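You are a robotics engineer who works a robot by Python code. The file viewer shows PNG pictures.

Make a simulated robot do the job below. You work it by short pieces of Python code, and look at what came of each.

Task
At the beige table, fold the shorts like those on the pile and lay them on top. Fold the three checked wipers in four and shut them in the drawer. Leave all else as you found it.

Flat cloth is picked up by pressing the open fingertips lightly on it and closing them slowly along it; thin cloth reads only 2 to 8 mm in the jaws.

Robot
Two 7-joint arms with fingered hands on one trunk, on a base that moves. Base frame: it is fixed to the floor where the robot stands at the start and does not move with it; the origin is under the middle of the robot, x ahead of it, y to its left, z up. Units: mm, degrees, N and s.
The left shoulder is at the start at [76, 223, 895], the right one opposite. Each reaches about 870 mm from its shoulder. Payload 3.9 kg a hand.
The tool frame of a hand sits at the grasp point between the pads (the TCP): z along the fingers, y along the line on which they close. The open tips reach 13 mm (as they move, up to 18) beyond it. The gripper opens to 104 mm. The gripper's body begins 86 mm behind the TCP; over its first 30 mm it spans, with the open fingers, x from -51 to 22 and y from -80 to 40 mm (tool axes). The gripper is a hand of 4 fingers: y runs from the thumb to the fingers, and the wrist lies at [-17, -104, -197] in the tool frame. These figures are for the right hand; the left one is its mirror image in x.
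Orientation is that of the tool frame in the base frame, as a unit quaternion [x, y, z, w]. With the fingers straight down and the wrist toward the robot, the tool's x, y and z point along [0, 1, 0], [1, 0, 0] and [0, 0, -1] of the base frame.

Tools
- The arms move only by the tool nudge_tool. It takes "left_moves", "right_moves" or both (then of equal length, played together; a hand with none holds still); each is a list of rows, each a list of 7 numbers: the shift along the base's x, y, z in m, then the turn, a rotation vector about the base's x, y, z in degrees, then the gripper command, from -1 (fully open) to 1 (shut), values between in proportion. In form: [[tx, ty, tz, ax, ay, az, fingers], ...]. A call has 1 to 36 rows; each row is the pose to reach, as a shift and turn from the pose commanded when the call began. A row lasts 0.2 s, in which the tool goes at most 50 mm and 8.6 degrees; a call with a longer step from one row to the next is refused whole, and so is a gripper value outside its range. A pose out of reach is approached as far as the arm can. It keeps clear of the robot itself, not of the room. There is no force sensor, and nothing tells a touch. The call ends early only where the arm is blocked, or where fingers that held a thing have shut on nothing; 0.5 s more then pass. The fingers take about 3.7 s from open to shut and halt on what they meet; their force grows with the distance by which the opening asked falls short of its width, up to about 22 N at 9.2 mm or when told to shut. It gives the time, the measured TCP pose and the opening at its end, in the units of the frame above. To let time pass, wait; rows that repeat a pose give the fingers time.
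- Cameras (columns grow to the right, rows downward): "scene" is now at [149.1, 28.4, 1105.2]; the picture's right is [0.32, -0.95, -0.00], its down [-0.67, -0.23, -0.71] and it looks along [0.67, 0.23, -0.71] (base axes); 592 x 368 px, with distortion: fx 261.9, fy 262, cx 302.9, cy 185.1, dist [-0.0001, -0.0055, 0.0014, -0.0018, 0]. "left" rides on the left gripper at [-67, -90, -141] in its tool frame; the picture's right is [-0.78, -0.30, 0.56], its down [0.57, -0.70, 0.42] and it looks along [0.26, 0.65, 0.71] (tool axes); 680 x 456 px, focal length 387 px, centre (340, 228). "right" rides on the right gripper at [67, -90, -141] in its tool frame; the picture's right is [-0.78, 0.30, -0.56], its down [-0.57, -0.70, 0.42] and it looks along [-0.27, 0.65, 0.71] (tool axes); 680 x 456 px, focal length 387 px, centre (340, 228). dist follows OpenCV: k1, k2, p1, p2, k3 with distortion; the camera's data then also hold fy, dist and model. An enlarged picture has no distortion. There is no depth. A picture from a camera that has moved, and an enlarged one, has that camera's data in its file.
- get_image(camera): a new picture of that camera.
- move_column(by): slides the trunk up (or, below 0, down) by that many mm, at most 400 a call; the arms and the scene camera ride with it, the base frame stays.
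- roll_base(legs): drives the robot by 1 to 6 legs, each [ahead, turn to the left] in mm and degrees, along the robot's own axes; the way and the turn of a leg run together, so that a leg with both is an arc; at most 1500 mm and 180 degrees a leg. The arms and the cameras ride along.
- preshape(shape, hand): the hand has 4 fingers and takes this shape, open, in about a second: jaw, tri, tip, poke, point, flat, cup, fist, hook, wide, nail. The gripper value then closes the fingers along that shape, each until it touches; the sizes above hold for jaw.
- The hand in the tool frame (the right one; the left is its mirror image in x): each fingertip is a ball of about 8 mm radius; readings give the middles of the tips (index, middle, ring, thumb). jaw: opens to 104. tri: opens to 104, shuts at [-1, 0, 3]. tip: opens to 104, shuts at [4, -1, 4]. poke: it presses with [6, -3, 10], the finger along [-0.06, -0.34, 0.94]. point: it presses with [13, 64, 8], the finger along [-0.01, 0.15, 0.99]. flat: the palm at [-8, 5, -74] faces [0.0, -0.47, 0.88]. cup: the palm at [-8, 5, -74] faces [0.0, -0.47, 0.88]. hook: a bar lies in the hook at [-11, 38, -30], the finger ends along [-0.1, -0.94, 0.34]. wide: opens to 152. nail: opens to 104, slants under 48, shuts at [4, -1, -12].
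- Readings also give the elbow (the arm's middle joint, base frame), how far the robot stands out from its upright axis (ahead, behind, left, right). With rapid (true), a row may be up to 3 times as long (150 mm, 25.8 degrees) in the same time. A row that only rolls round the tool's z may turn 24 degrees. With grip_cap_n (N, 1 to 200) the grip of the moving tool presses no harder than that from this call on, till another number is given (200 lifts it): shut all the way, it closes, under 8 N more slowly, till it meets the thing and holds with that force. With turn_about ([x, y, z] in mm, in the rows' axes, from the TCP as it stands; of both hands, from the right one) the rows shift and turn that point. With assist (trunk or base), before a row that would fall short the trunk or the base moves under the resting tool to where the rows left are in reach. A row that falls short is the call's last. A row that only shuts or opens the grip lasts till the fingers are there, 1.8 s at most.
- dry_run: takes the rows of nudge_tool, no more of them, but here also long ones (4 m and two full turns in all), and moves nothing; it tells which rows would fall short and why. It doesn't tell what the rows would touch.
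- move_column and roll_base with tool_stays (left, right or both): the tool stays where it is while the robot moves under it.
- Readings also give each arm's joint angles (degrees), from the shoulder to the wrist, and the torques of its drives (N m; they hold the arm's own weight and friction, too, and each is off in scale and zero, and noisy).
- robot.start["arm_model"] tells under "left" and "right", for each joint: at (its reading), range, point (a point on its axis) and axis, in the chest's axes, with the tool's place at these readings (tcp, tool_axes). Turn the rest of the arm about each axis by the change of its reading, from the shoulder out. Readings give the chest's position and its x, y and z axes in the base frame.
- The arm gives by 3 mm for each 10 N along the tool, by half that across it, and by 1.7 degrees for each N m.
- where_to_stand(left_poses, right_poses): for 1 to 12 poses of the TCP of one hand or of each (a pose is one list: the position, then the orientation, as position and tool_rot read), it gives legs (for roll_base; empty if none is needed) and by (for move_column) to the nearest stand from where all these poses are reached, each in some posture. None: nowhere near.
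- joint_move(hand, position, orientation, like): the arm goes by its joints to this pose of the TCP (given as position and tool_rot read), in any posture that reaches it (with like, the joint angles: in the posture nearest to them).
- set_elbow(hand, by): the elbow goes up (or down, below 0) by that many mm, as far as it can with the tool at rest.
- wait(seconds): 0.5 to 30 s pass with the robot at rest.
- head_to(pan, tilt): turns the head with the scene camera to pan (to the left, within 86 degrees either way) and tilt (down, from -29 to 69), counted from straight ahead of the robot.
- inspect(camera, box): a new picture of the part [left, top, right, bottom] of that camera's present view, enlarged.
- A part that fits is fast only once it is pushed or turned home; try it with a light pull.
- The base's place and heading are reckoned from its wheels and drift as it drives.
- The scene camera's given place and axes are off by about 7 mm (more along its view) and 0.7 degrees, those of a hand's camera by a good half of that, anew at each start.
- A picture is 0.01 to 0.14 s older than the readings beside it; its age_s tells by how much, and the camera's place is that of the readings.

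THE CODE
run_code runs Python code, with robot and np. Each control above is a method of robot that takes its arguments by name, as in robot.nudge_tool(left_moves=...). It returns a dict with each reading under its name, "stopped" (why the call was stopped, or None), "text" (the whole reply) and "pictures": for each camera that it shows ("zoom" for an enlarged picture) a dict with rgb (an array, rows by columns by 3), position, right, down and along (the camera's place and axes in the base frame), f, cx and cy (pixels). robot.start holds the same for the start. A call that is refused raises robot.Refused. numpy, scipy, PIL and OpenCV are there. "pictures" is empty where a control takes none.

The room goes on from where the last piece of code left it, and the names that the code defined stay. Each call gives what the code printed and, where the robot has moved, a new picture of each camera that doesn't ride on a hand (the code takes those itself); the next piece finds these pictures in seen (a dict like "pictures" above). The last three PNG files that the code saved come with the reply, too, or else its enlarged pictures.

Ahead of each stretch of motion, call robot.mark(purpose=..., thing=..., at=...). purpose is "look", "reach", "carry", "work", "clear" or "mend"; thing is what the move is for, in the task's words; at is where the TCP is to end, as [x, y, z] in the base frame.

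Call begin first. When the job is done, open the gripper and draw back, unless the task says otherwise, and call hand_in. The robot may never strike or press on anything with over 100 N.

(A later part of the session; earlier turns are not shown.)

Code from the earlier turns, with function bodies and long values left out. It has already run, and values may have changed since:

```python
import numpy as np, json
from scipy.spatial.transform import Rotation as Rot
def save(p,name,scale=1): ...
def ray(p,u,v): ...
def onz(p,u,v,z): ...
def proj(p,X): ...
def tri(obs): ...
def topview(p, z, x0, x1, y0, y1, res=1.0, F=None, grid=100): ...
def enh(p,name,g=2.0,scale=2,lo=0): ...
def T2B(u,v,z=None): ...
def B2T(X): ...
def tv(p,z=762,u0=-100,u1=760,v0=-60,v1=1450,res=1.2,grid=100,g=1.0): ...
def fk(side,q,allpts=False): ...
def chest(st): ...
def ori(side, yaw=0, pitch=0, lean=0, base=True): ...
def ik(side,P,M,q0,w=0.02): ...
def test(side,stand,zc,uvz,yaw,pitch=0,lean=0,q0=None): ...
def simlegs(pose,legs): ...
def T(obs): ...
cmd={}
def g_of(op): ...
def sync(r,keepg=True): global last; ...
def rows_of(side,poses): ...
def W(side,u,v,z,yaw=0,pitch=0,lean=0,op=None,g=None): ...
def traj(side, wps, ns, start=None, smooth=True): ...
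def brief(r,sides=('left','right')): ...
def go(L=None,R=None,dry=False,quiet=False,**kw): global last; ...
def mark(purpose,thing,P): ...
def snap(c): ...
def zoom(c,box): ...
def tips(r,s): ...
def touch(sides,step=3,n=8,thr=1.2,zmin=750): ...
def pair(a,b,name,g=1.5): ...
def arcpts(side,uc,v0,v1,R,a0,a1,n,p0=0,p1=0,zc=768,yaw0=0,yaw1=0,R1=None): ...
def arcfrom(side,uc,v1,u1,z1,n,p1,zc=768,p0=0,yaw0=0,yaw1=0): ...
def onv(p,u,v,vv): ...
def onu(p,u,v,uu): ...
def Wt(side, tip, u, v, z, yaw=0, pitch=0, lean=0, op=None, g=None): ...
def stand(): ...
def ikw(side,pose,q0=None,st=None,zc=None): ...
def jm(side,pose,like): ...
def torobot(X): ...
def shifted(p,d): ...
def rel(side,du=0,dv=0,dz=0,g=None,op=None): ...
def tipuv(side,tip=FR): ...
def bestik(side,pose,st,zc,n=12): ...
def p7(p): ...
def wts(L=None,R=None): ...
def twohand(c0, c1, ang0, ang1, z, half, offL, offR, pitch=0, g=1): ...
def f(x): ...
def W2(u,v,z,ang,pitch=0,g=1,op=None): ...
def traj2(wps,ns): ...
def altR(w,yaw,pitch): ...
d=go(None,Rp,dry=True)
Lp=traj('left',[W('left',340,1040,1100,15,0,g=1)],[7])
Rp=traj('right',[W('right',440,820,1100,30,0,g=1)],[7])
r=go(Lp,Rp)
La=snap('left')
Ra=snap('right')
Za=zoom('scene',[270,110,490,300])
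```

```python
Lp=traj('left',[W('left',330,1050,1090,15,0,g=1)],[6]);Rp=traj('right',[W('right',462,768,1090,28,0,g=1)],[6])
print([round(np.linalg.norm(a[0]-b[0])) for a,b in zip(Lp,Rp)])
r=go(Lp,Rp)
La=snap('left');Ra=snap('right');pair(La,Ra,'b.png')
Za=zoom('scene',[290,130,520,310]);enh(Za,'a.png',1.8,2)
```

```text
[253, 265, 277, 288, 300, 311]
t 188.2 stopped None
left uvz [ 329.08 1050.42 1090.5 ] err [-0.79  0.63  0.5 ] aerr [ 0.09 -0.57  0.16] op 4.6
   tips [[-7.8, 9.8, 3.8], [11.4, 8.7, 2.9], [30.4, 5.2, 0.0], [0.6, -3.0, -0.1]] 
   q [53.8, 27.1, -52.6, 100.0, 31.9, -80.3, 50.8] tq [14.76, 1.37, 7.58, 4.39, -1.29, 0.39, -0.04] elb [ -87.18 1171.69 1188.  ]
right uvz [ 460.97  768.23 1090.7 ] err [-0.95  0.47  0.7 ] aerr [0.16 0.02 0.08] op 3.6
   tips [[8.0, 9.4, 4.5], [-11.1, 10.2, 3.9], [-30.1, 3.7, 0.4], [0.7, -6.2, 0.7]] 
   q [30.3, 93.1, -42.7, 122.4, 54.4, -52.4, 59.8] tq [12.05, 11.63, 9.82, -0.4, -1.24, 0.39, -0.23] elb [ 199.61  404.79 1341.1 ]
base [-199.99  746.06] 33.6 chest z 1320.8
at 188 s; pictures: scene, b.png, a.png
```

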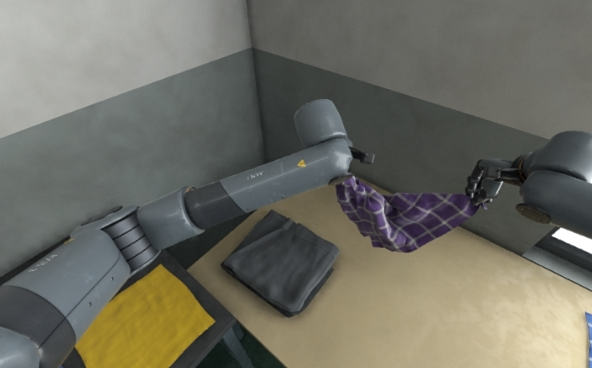

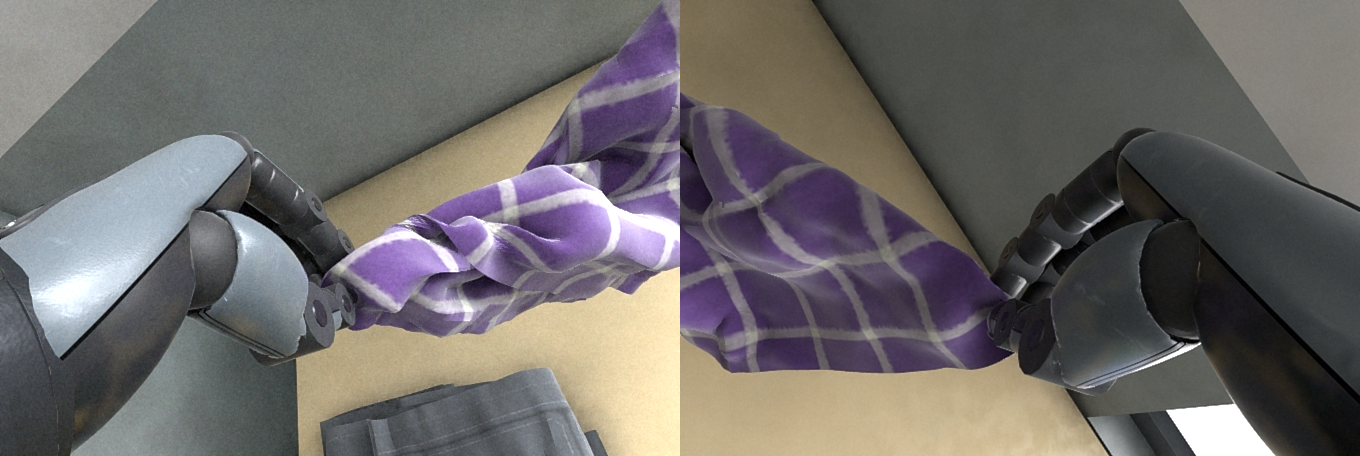

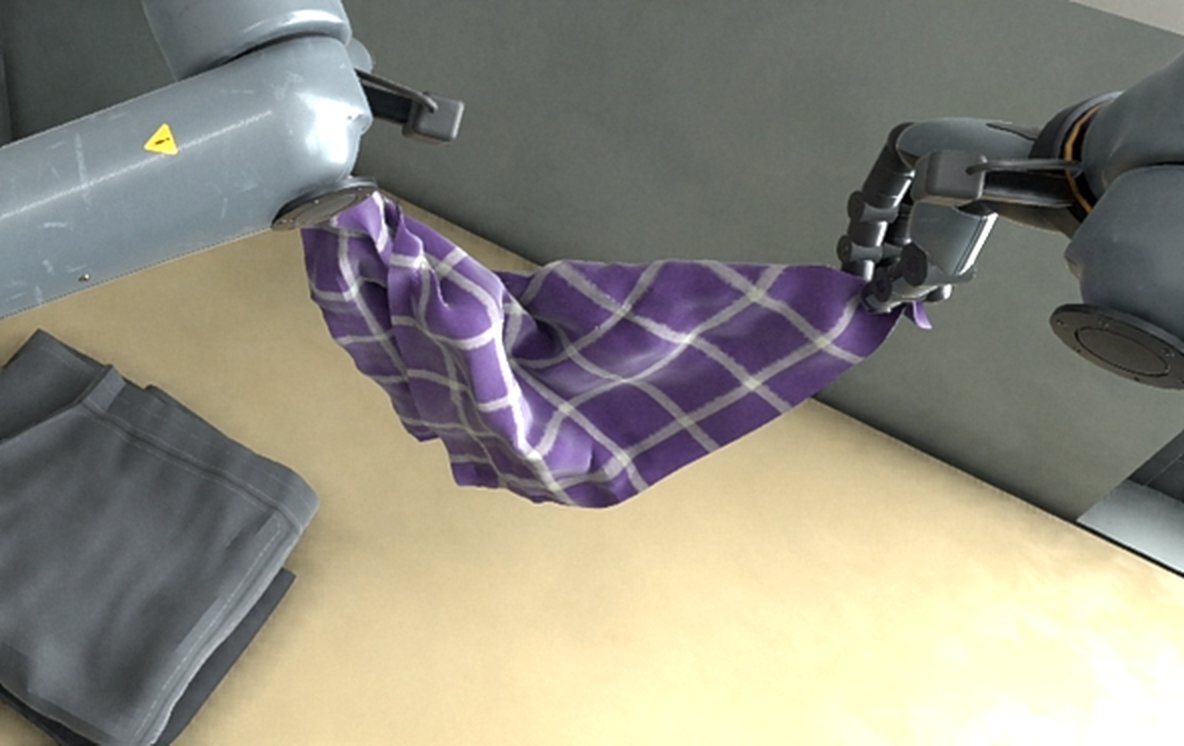

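```python
r=robot.roll_base(legs=[[-160,-14],[0,-19.6]]);sync(r);brief(r)
pl=B2T(cmd['left'][0]);pr=B2T(cmd['right'][0])
Lp=traj('left',[W('left',290,850,1060,-12,0,g=1)],[9]);Rp=traj('right',[W('right',290,480,1060,6,0,g=1)],[9])
print([round(np.linalg.norm(a[0]-b[0])) for a,b in zip(Lp,Rp)])
d=go(Lp,Rp,dry=True)
if 'every row' in d['text']:
    r=go(Lp,Rp)
    La=snap('left');Ra=snap('right');pair(La,Ra,'b.png')
    Za=zoom('scene',[190,130,470,330]);enh(Za,'a.png',1.8,2)
```

```text
t 191.1 stopped None
left uvz [ 267.6   637.62 1091.6 ] err [0. 0. 0.] aerr [0. 0. 0.] op 4.4
   tips [[-7.8, 9.8, 3.8], [11.4, 8.7, 2.9], [29.6, 4.0, -0.1], [0.6, -3.0, -0.1]] 
   q [53.0, 27.8, -52.5, 103.6, 30.9, -82.2, 52.0] tq [14.44, 0.91, 7.57, 4.29, -1.23, 0.3, -0.04] elb [ -17.8   971.52 1186.1 ]
right uvz [ 221.71  331.03 1091.8 ] err [0. 0. 0.] aerr [0. 0. 0.] op 3.6
   tips [[8.0, 9.4, 4.5], [-11.1, 10.2, 3.9], [-30.1, 3.7, 0.4], [0.7, -6.2, 0.7]] 
   q [28.1, 97.2, -41.5, 125.9, 54.2, -50.3, 62.2] tq [11.36, 11.73, 9.14, -0.82, -1.26, 0.27, -0.23] elb [-210.99  168.83 1357.8 ]
base [-343.45  675.89] 0.20000000000000107 chest z 1323.1
[316, 323, 329, 336, 342, 349, 356, 363, 370]
every row is in reach
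left fingertips at the last pose, as now bent (base frame): [[1051.0, 676.0, 1056.0], [1058.0, 694.0, 1057.0], [1062.0, 713.0, 1060.0], [1043.0, 690.0, 1060.0]]
right fingertips at the last pose, as now bent (base frame): [[967.0, 335.0, 1055.0], [966.0, 316.0, 1055.0], [957.0, 298.0, 1059.0], [951.0, 329.0, 1058.0]]
t 194.3 stopped None
left uvz [ 288.59  850.03 1059.7 ] err [-1.36  0.37 -0.3 ] aerr [ 0.18 -0.29 -0.03] op 3.6
   tips [[-7.8, 9.8, 3.8], [10.6, 9.6, 4.1], [29.6, 4.0, -0.1], [2.0, -2.6, 0.1]] 
   q [35.2, 51.8, -38.2, 111.3, 38.9, -71.1, 41.0] tq [13.13, 4.84, 7.86, 3.85, -1.23, 0.38, -0.04] elb [-101.33 1095.06 1187.  ]
right uvz [ 287.63  479.05 1058.9 ] err [-2.53 -0.36 -1.1 ] aerr [-0.08  0.09 -0.17] op 3.6
   tips [[8.0, 9.4, 4.5], [-11.1, 10.2, 3.9], [-30.1, 3.7, 0.4], [0.7, -6.2, 0.7]] 
   q [43.9, 64.6, -51.9, 113.5, 42.8, -64.3, 55.9] tq [14.99, 8.95, 9.81, 1.87, -1.34, 0.37, -0.25] elb [ -98.95  223.94 1250.2 ]
base [-343.45  675.89] 0.10000000000000142 chest z 1323.2
at 195 s; pictures: scene, b.png, a.png
```

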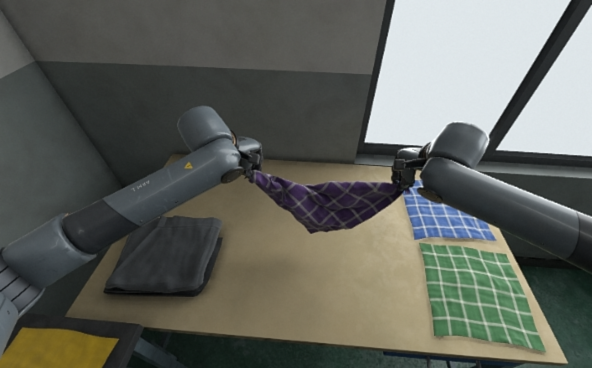

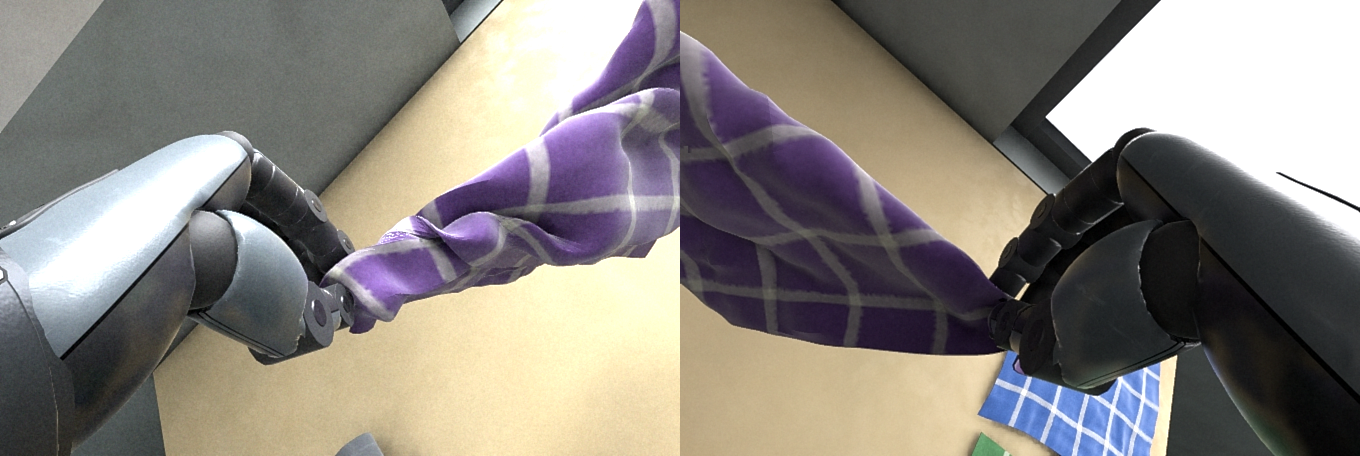

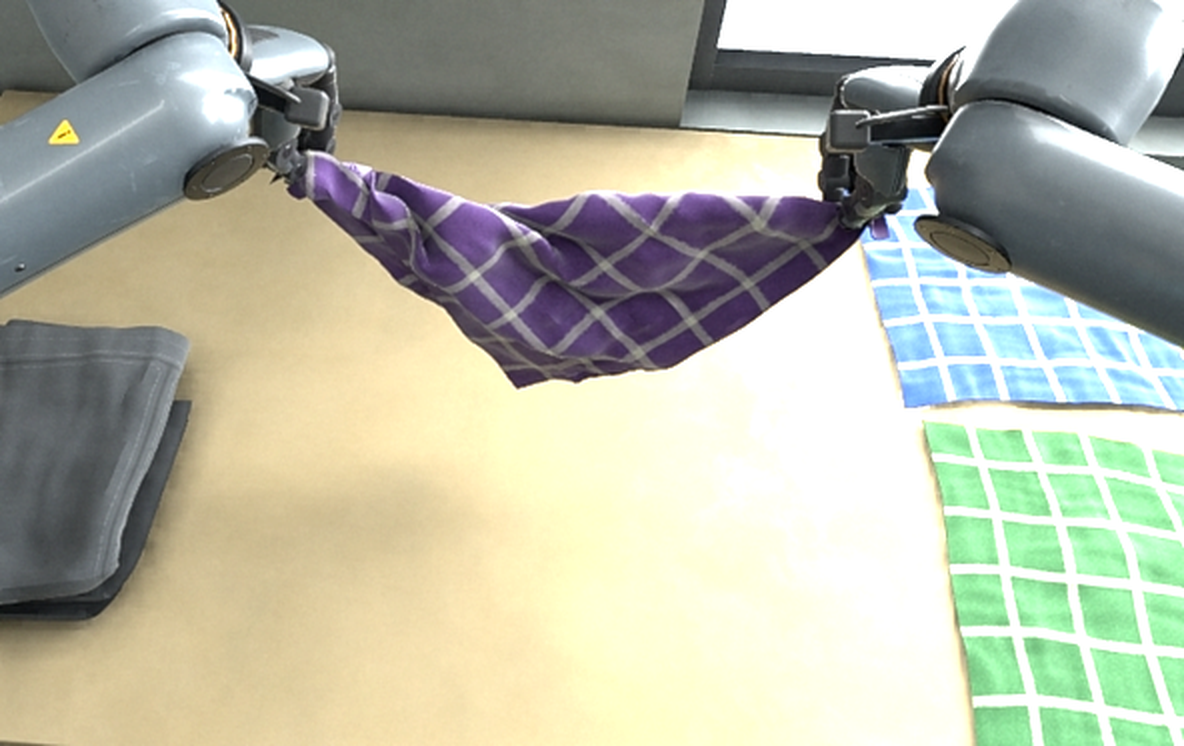

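```python
r=robot.move_column(by=150);sync(r)
Lp=traj('left',[W('left',290,800,1050,-25,5,g=1),W('left',290,700,930,-35,15,g=1),W('left',290,700,930,-35,15,op=40),W('left',255,830,960,-45,25,op=70)],[5,5,6,5])
Rp=traj('right',[W('right',295,520,1215,15,0,g=1),W('right',300,560,1220,25,0,g=1),W('right',300,560,1220,25,0,g=1),W('right',300,560,1220,25,0,g=1)],[5,5,6,5])
print([round(np.linalg.norm(a[0]-b[0])) for a,b in zip(Lp,Rp)])
d=go(Lp,Rp,dry=True)
if 'every row' in d['text']:
    r=go(Lp,Rp)
    La=snap('left');Ra=snap('right');pair(La,Ra,'b.png')
    Za=zoom('scene',[260,160,470,330]);enh(Za,'a.png',1.8,2)
```

```text
[357, 346, 337, 330, 325, 319, 315, 316, 320, 322, 322, 322, 322, 322, 322, 322, 324, 330, 341, 357, 378]
every row is in reach
left fingertips at the last pose, as now bent (base frame): [[1006.0, 664.0, 962.0], [1022.0, 674.0, 961.0], [1035.0, 689.0, 963.0], [1008.0, 680.0, 960.0]]
right fingertips at the last pose, as now bent (base frame): [[995.0, 413.0, 1217.0], [1000.0, 395.0, 1217.0], [997.0, 375.0, 1221.0], [982.0, 402.0, 1220.0]]
t 204.5 stopped None
left uvz [254.42 830.59 960.6 ] err [-0.42  0.71  0.6 ] aerr [-0.15  0.28  0.12] op 69.5
   tips [[-11.3, 42.0, 3.7], [11.1, 41.7, 3.9], [33.3, 43.3, 0.9], [-0.4, -43.0, 2.7]] 
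   q [26.5, 49.0, -68.0, 79.1, 29.3, 9.5, 22.6] tq [11.04, 4.87, 6.46, 3.35, -0.52, 0.71, -0.02] elb [-140.62 1087.74 1292.7 ]
right uvz [ 299.26  560.11 1221.3 ] err [-0.69  0.28  1.3 ] aerr [ 0.   0.  -0.1] op 3.6
   tips [[8.0, 9.4, 4.5], [-11.1, 10.2, 3.9], [-30.1, 3.7, 0.4], [0.7, -6.2, 0.7]] 
   q [51.8, 57.0, -55.1, 108.9, 51.3, -60.6, 39.0] tq [16.87, 7.5, 9.83, 2.11, -1.25, 0.58, -0.24] elb [ -60.22  255.92 1399.  ]
base [-343.45  675.89] 0.10000000000000142 chest z 1472.6
at 205 s; pictures: scene, b.png, a.png
```

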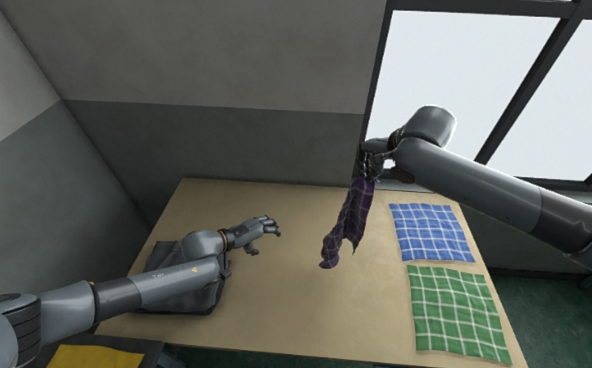

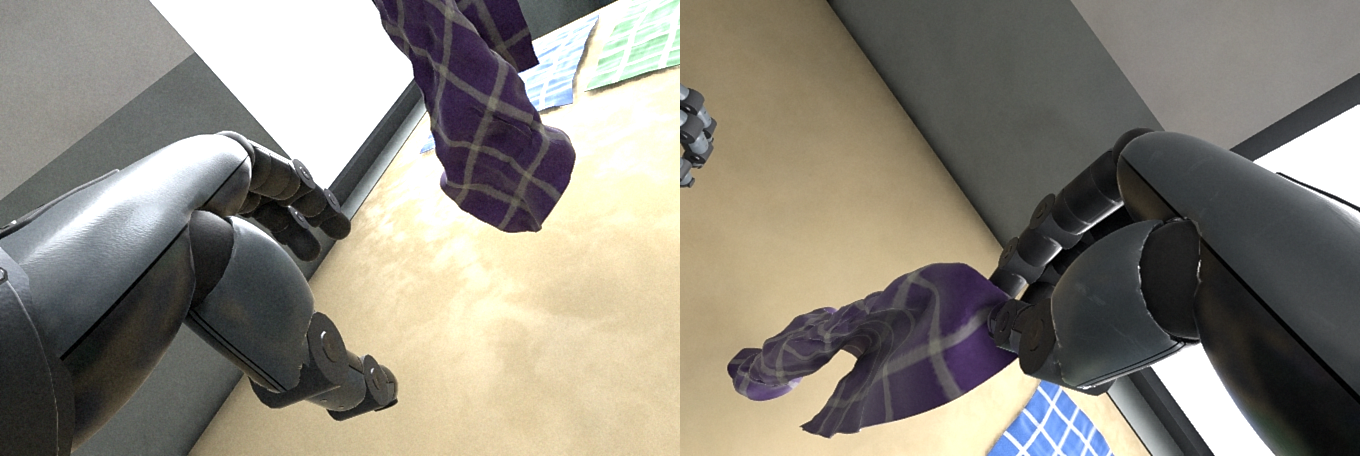

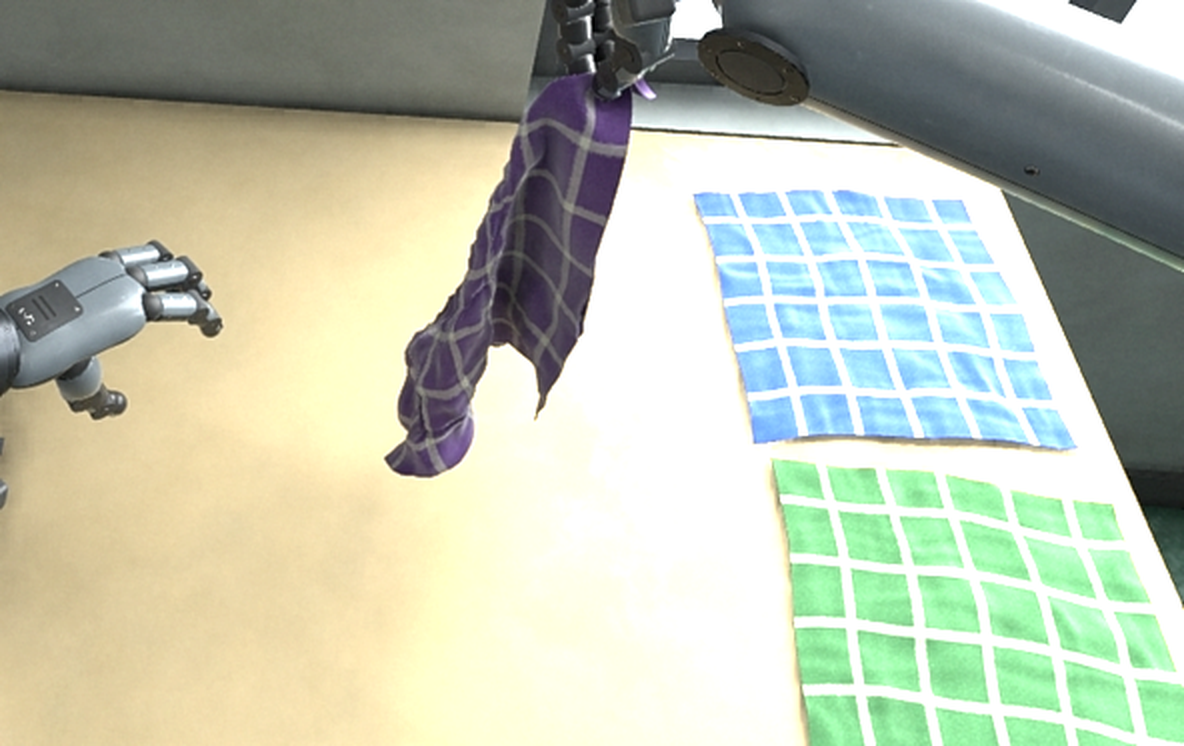

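```python
print('C3',T([(Za,537,418,2),(Ra,122,428,1),(La,538,63,1)]),T([(Za,537,418,2),(La,538,63,1)]))
print('bottom',T([(Za,386,460,2),(La,441,178,1)]))
Z1=zoom('left',[360,0,640,250]);enh(Z1,'a.png',2.2,1.5)
Z2=zoom('right',[20,240,360,456]);enh(Z2,'b.png',2.4,1.5)
Z3=zoom('scene',[310,195,390,275]);enh(Z3,'c.png',2.2,2)
```

```text
C3 (array([252.62, 562.11, 923.35]), array([1.4, 6.3, 7.7])) (array([256.94, 561.88, 921.72]), array([4.3, 4.3]))
bottom (array([248.86, 688.18, 917.79]), array([38.3, 38.3]))
at 206 s; pictures: a.png, b.png, c.png
```

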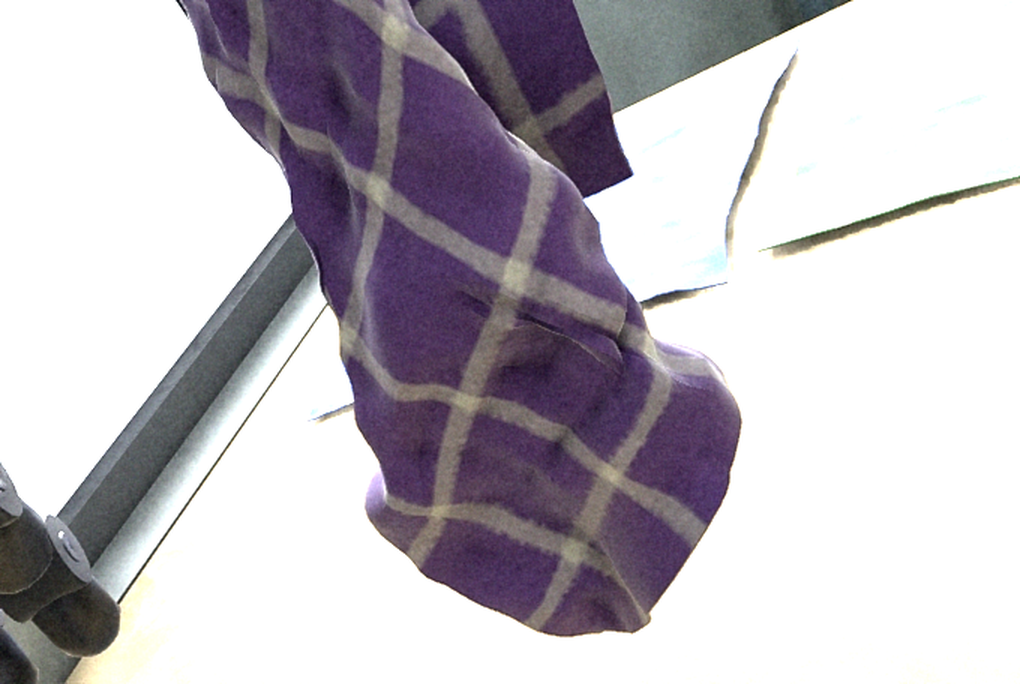

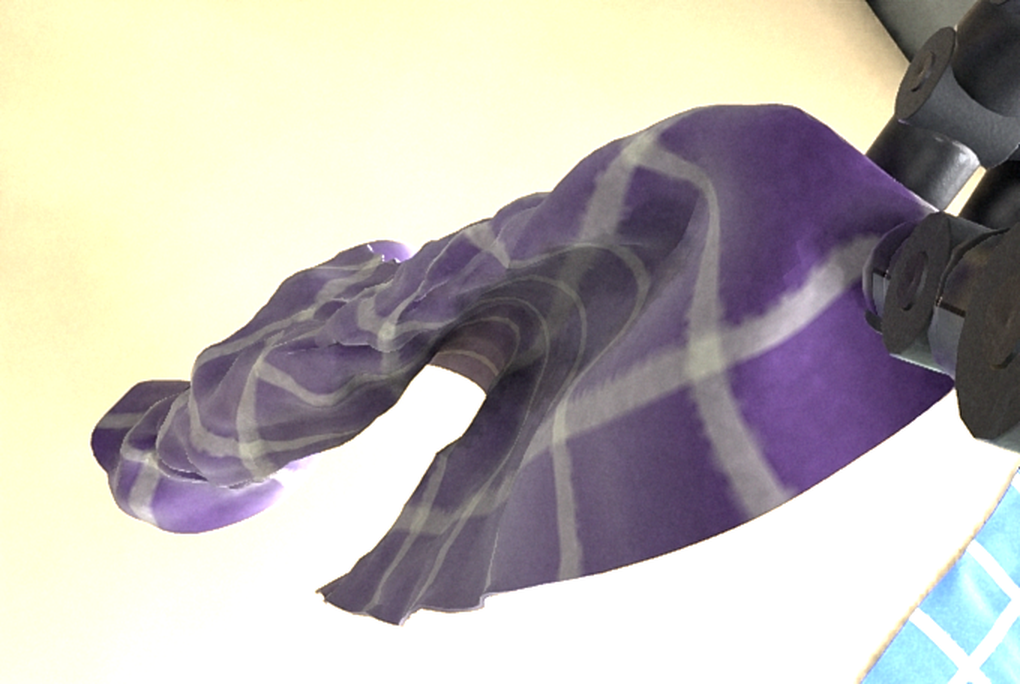

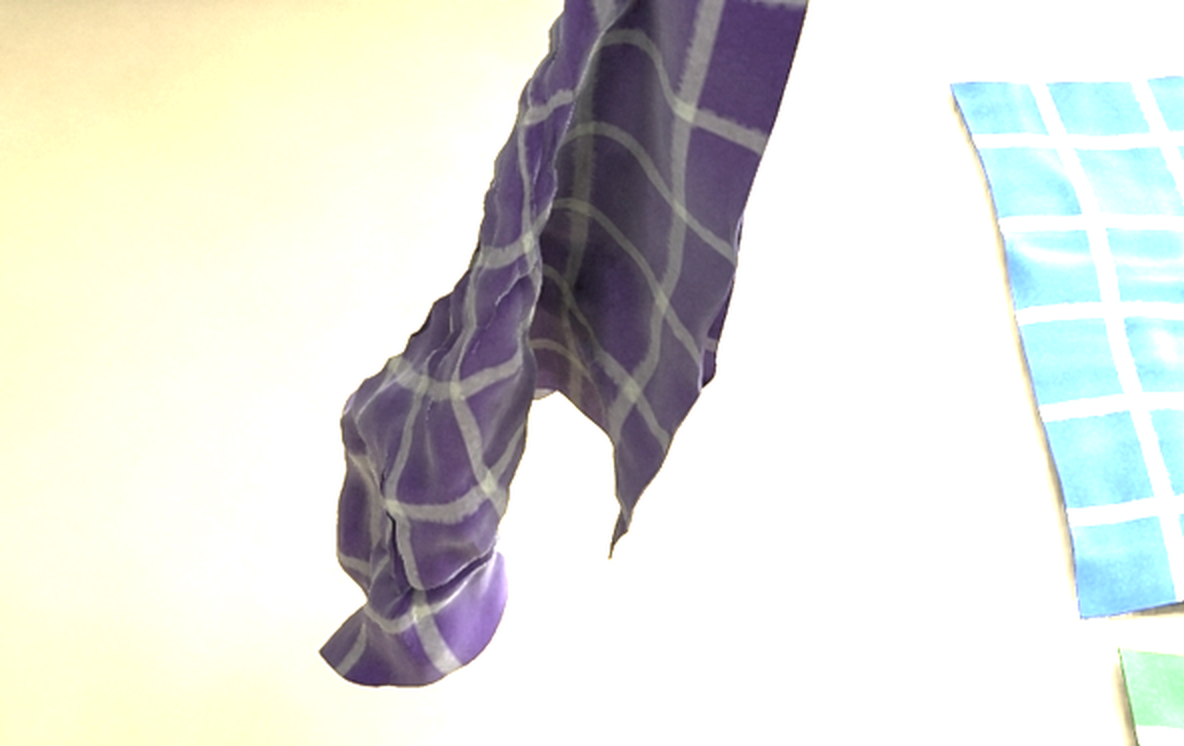

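```python
def back(pose,d): return (pose[0]-pose[1][:,2]*d,pose[1],pose[2])
pG=W('left',280,683,1005,45,0,78,op=40)
print(ikw('left',pG,last['left_joint angles']),ikw('left',back(pG,110),last['left_joint angles']))
Lp=traj('left',[W('left',195,830,1000,0,10,40,op=50),back(pG,120)],[9,9])
Rp=traj('right',[W('right',300,660,1285,-20,0,g=1),W('right',300,660,1285,-20,0,g=1)],[14,4])
d=go(Lp,Rp,dry=True)
```

```text
(array([ 10.,   9., -37.,  76., 101.,  28.,   0.]), 0.0, 0.0, array([-184.,  926., 1192.])) (array([  3.,  33., -47., 100., 113.,  38.,   2.]), 0.0, 0.0, array([-227., 1040., 1219.]))
every row is in reach
left fingertips at the last pose, as now bent (base frame): [[975.0, 645.0, 1041.0], [973.0, 649.0, 1019.0], [969.0, 657.0, 999.0], [901.0, 604.0, 1030.0]]
right fingertips at the last pose, as now bent (base frame): [[1023.0, 502.0, 1282.0], [1014.0, 486.0, 1282.0], [998.0, 474.0, 1286.0], [1006.0, 504.0, 1285.0]]
at 206 s; pictures: scene
```

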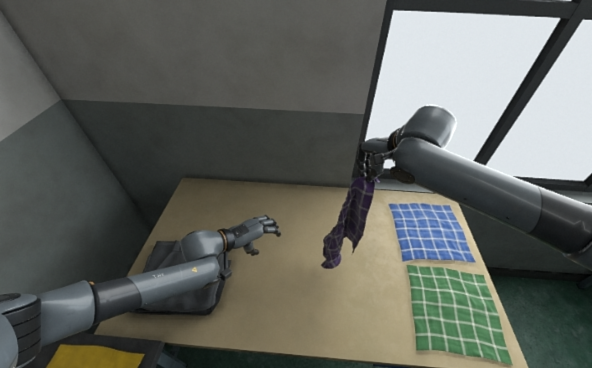

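```python
mark("reach","the purple wiper's hanging corner",pG[0])
r=go(Lp,Rp)
r=robot.wait(seconds=1.0)
La=snap('left');Ra=snap('right');pair(La,Ra,'b.png',1.7)
Za=zoom('scene',[240,150,400,300]);enh(Za,'a.png',1.8,2)
```

```text
t 210.5 stopped None
left uvz [ 196.15  765.23 1030.5 ] err [-1.01 -0.55  0.55] aerr [-0.23 -0.14 -0.11] op 40.1
   tips [[-8.7, 28.1, 3.6], [11.4, 27.3, 4.3], [31.9, 27.9, 0.9], [0.0, -29.6, 2.4]] 
   q [-21.8, -7.3, -17.8, 96.7, 31.6, 3.9, 39.7] tq [3.68, -3.94, -1.59, 7.96, -0.74, 0.63, -0.06] elb [-352.94  848.66 1194.  ]
right uvz [ 299.7   659.65 1286.3 ] err [-0.38 -0.27  1.3 ] aerr [-0.15 -0.21  0.16] op 3.5
   tips [[8.0, 9.4, 4.5], [-11.1, 10.2, 3.9], [-30.1, 3.7, 0.4], [0.7, -6.2, 0.7]] 
   q [66.7, 32.2, -59.4, 99.3, 35.7, -100.1, 88.2] tq [18.87, 5.32, 9.23, 2.42, -1.54, 0.05, -0.22] elb [  13.62  379.01 1402.1 ]
base [-343.45  675.89] 0.10000000000000142 chest z 1472.7
at 212 s; pictures: scene, b.png, a.png
```

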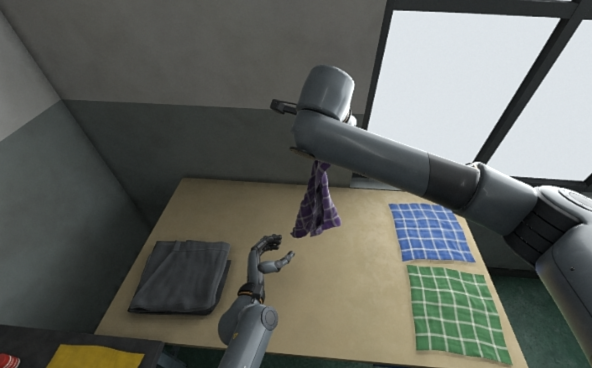

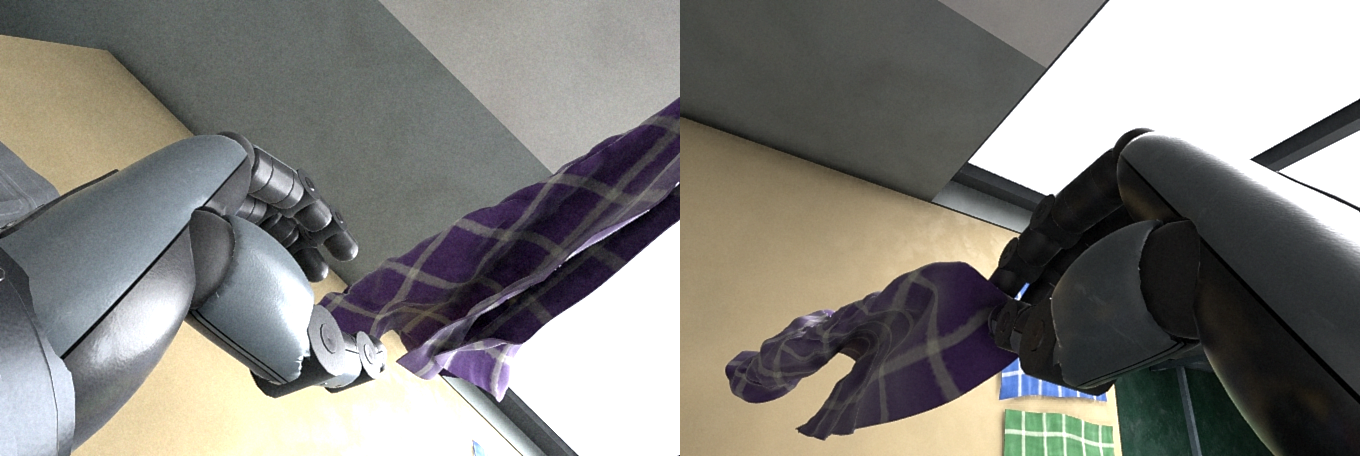

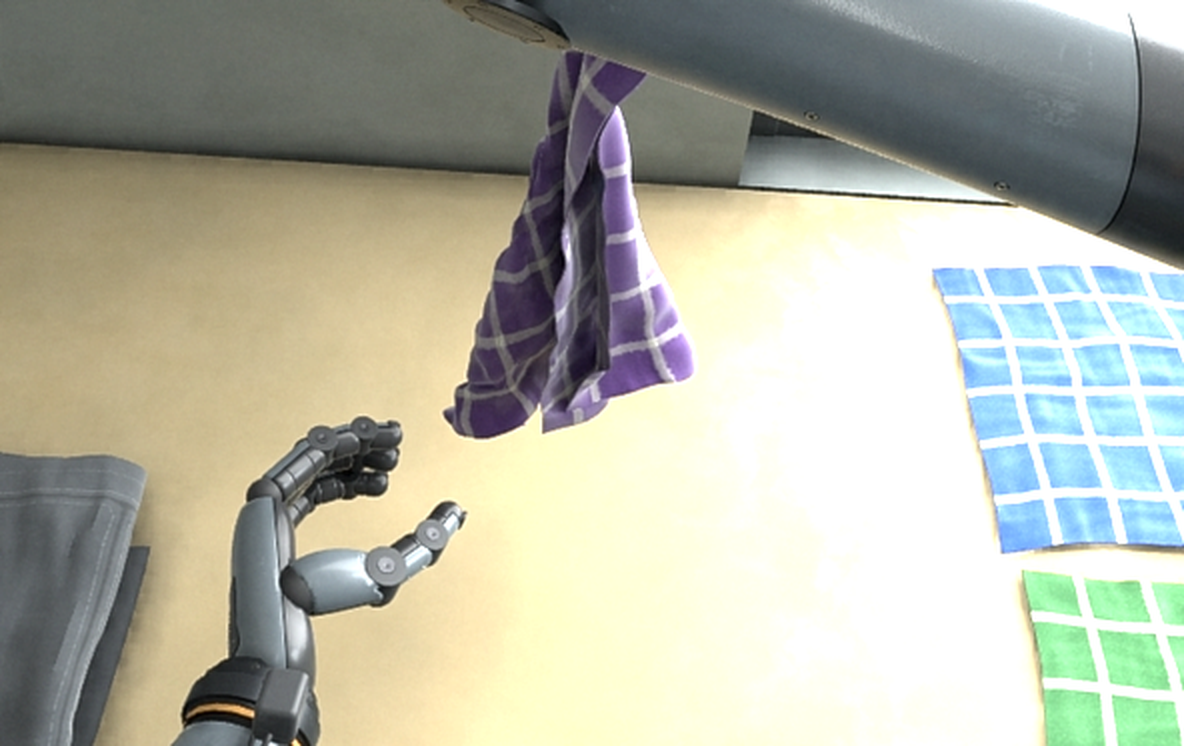

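```python
Z1=zoom('left',[340,250,580,420]);enh(Z1,'a.png',2.0,1.5)
Z2=zoom('right',[80,330,240,456]);enh(Z2,'b.png',2.4,1.3)
Z3=zoom('scene',[285,195,350,250]);enh(Z3,'c.png',1.8,2)
print('C3',T([(Za,542,433,2),(La,396,361,1),(Ra,116,430,1)]),T([(Za,542,433,2),(La,396,361,1)]))
```

```text
C3 (array([263.16, 701.42, 989.31]), array([1.2, 0.7, 0.8])) (array([265.45, 700.78, 987.42]), array([0.4, 0.4]))
at 212 s; pictures: a.png, b.png, c.png
```

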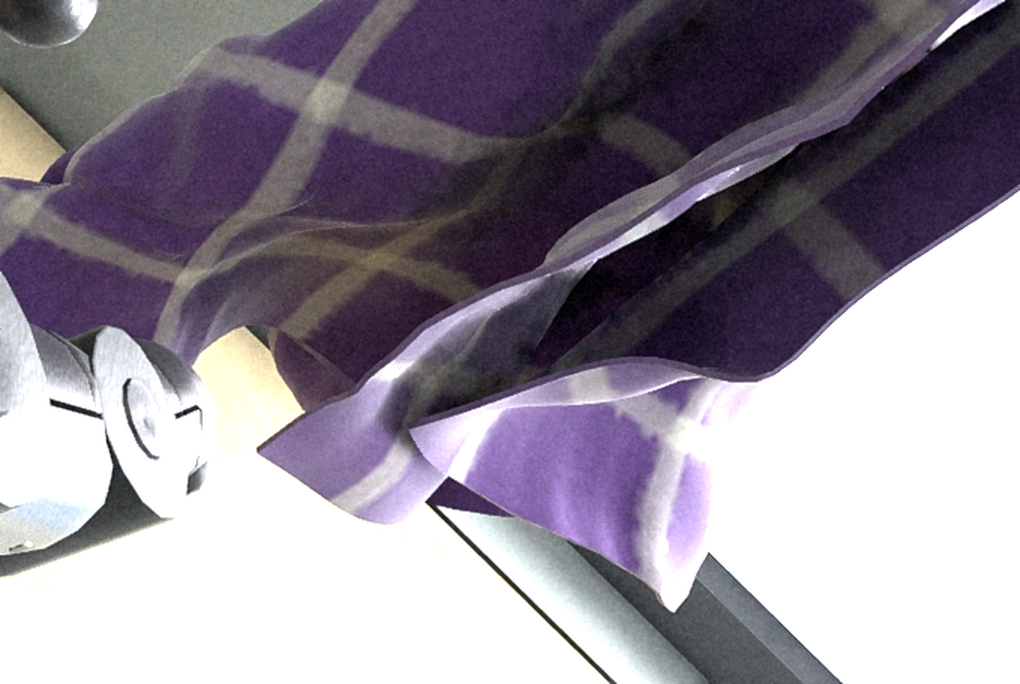

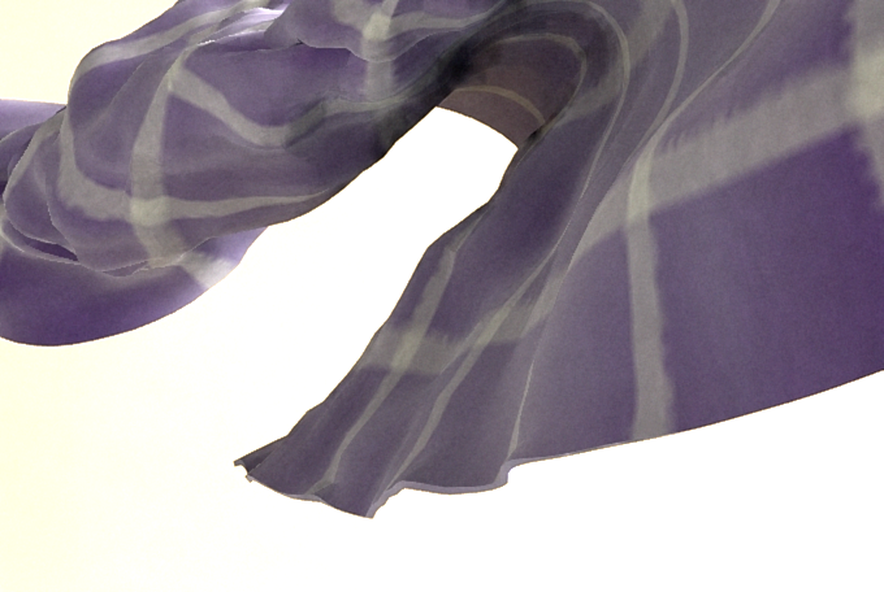

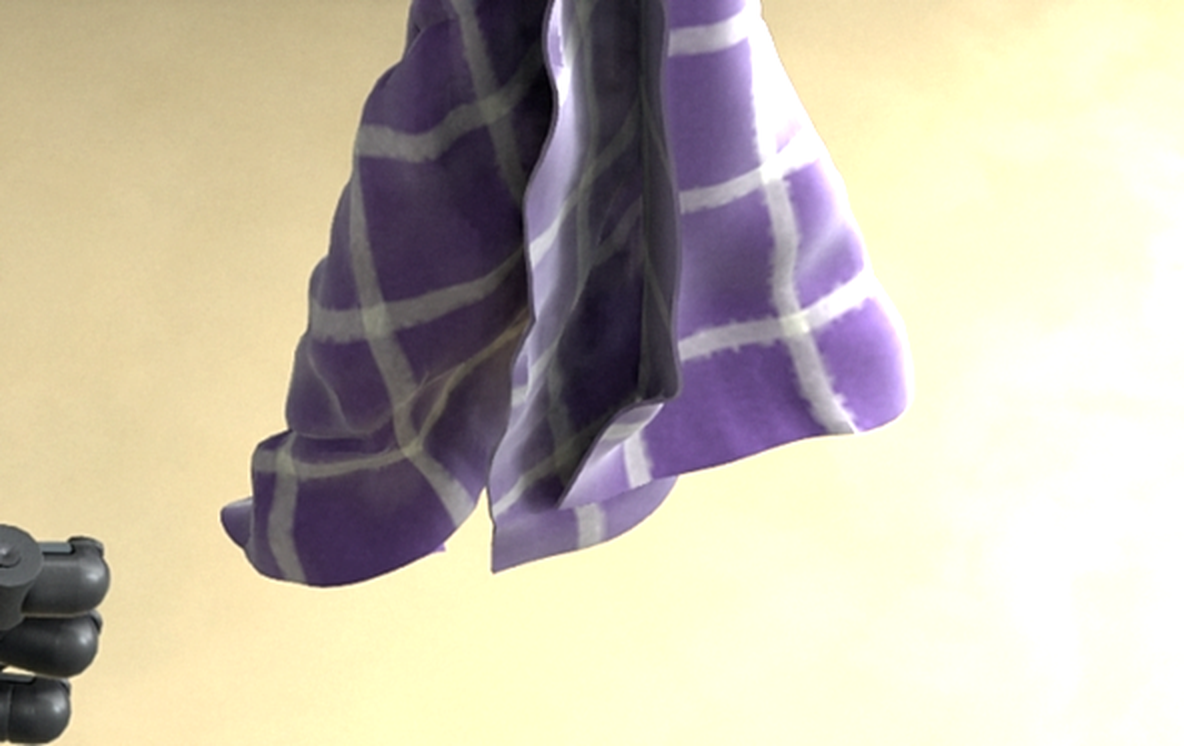

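```python
def totool(s,uvz):
    P=np.array(last[s+'_position']);M=Rot.from_quat(last[s+'_tool_rot']).as_matrix();return M.T@(T2B(*uvz)-P)
for n,a,b in [('C3',(258,450),(493,572)),('C4',(408,428),(562,503)),('C3 low stripe',(345,507),(593,546)),('C3 up stripe',(375,378),(494,515)),('C4 low stripe',(452,480),(640,485)),('C4 up stripe',(490,405),(605,440)),('C4 bend',(760,380),(672,395)),('C4 far',(672,612),(855,433)),('C3 up2',(520,285),(520,385))]:
    X,res=T([(Z1,*a,1.5),(Z3,*b,2)]);print(n,X,res,'tool',totool('left',X))
```

```text
C3 [264.54 700.37 988.24] [0.4 0.4] tool [ 22.22   2.68 100.84]
C4 [ 271.98  685.74 1006.8 ] [0.4 0.4] tool [  0.86  -2.36 112.35]
C3 low stripe [275.91 678.4  985.1 ] [0. 0.] tool [ 20.49  -4.76 124.58]
C3 up stripe [ 262.11  700.2  1014.29] [0.8 0.8] tool [-2.97  0.85 93.99]
C4 low stripe [283.36 668.47 999.69] [0.2 0.2] tool [  3.71  -6.49 133.65]
C4 up stripe [ 283.33  676.51 1015.37] [1.1 1.1] tool [-10.48  -0.84 124.86]
C4 bend [ 267.84  663.59 1056.23] [0.5 0.5] tool [-50.13 -20.93 114.81]
C4 far [ 297.37  619.76 1005.38] [0.9 0.9] tool [-10.89 -30.94 175.96]
C3 up2 [ 279.37  694.18 1037.11] [3.3 3.3] tool [-28.66   8.83 105.45]
at 212 s; pictures: none, as the robot has not moved
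```

```python
def relt(side,d,g=None,op=None):
    P,M,gg=cmd[side];return (P+M@np.array(d,float),M,g if g is not None else (g_of(op) if op is not None else gg))
Lp=traj('left',[relt('left',[15,1,60],op=34),relt('left',[15,1,108],op=28)],[3,3])
r=go(Lp)
La=snap('left');Z1=zoom('left',[270,210,490,380]);enh(Z1,'a.png',2.0,1.5)
Z3=zoom('scene',[285,195,350,250]);enh(Z3,'c.png',1.8,2)
```

```text
t 214.9 stopped None
left uvz [270.12 694.43 993.6 ] err [-0.03  0.23  0.78] aerr [-0.11 -0.1  -0.09] op 29.1
   tips [[-9.0, 21.6, 3.6], [10.9, 22.2, 2.6], [31.3, 22.2, 0.0], [0.4, -22.6, 3.3]] 
   q [1.4, 1.4, -26.9, 77.1, 82.6, 19.3, 5.5] tq [7.0, -4.34, 0.55, 8.34, -0.43, 0.02, -0.15] elb [-241.89  891.37 1182.1 ]
base [-343.45  675.89] 0.20000000000000107 chest z 1472.7
at 215 s; pictures: scene, a.png, c.png
```

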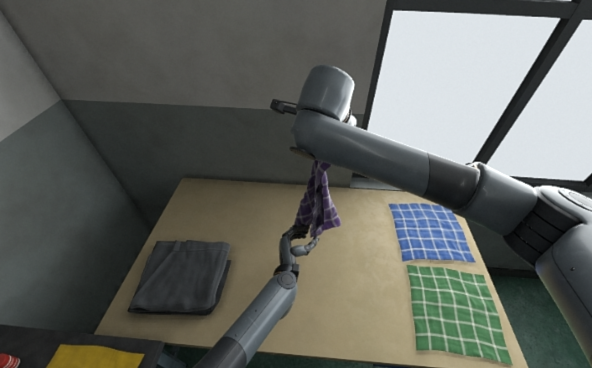

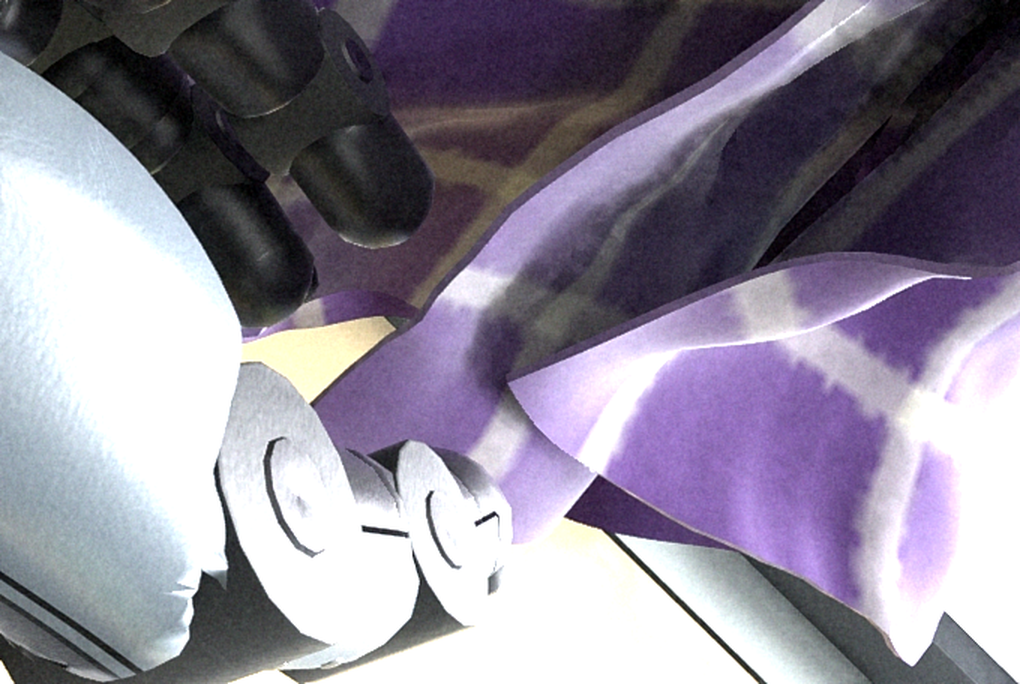

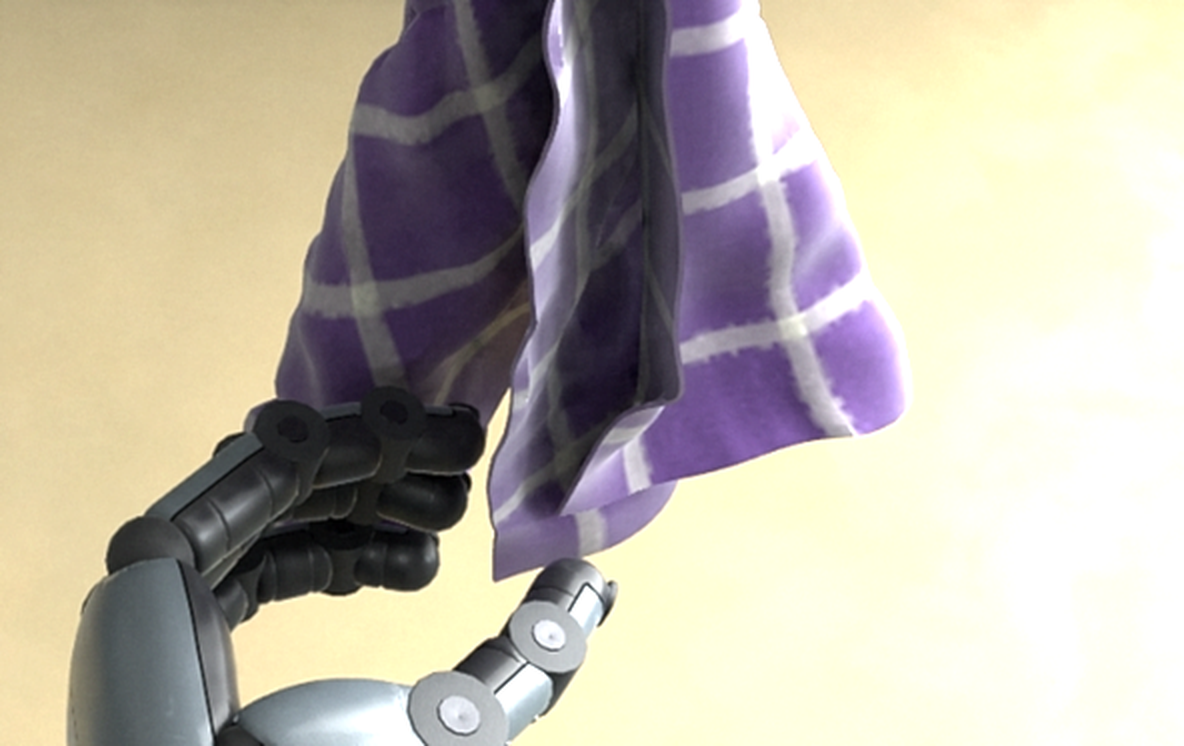

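```python
print(proj(Z1,tips(last,'left'))*1.5,proj(Z3,tips(last,'left'))*2)
for n,a,b in [('index',(378,192),(453,443)),('middle',(262,272),(437,500)),('C4',(507,382),(562,512)),('C3 up stripe',(437,292),(494,520)),('C3 low',(490,470),(591,535))]:
    X,res=T([(Z1,*a,1.5),(Z3,*b,2)]);print(n,X,res,'tool',totool('left',X))
```

```text
[[368.39 202.37]
 [238.95 282.93]
 [105.66 361.74]
 [424.48 567.22]] [[478.62 447.66]
 [459.06 505.59]
 [436.3  567.8 ]
 [599.14 602.33]]
index [ 286.72  708.91 1005.4 ] [2.8 2.8] tool [-11.84  21.99  -0.99]
middle [282.01 711.96 989.02] [2.9 2.9] tool [ 5.32 20.8  -2.98]
C4 [ 267.28  684.55 1009.8 ] [1.4 1.4] tool [-16.88  -8.97   1.56]
C3 up stripe [ 260.01  698.64 1015.37] [2.1 2.1] tool [-19.23  -4.17 -14.37]
C3 low [ 268.22  677.89 1000.1 ] [1.3 1.3] tool [ -8.5  -13.02   8.82]
at 215 s; pictures: none, as the robot has not moved
```

```python
Lp=traj('left',[relt('left',[0,-3,5],op=22),relt('left',[0,-3,5],g=1),relt('left',[0,-3,5],g=1)],[1,5,3],smooth=False)
r=go(Lp)
mark("work","spread the purple wiper",T2B(270,800,1150))
Lp=traj('left',[relt('left',[-20,0,-45],g=1)],[4])
r=go(Lp)
La=snap('left');Ra=snap('right');pair(La,Ra,'b.png',1.7)
Z3=zoom('scene',[270,180,360,260]);enh(Z3,'c.png',1.8,2)
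```

```text
t 218.5 stopped None
left uvz [271.47 688.89 992.5 ] err [-0.01  0.27  0.72] aerr [-0.11 -0.1  -0.09] op 3.9
   tips [[-7.7, 9.7, 2.4], [11.9, 8.9, 3.3], [30.3, 4.8, 0.0], [1.0, -2.3, -0.4]] 
   q [2.6, 2.0, -28.6, 76.3, 84.4, 20.9, 5.3] tq [7.54, -4.2, 0.58, 8.01, -0.51, 0.09, -0.1] elb [-236.23  893.47 1182.1 ]
base [-343.45  675.89] 0.20000000000000107 chest z 1472.2
t 219.9 stopped None
left uvz [ 242.36  717.93 1022.3 ] err [-0.7   1.31  1.6 ] aerr [-0.05  0.14  0.04] op 2.6
   tips [[-7.7, 8.7, 4.1], [11.9, 8.9, 3.3], [30.3, 4.3, -0.5], [1.0, -2.3, -0.4]] 
   q [-4.0, 10.9, -29.6, 91.5, 103.5, 20.7, -10.2] tq [6.58, -2.56, 1.41, 8.44, -0.25, -0.31, -0.13] elb [-271.01  938.62 1183.1 ]
base [-343.45  675.89] 0.20000000000000107 chest z 1472.6
at 221 s; pictures: scene, b.png, c.png
```

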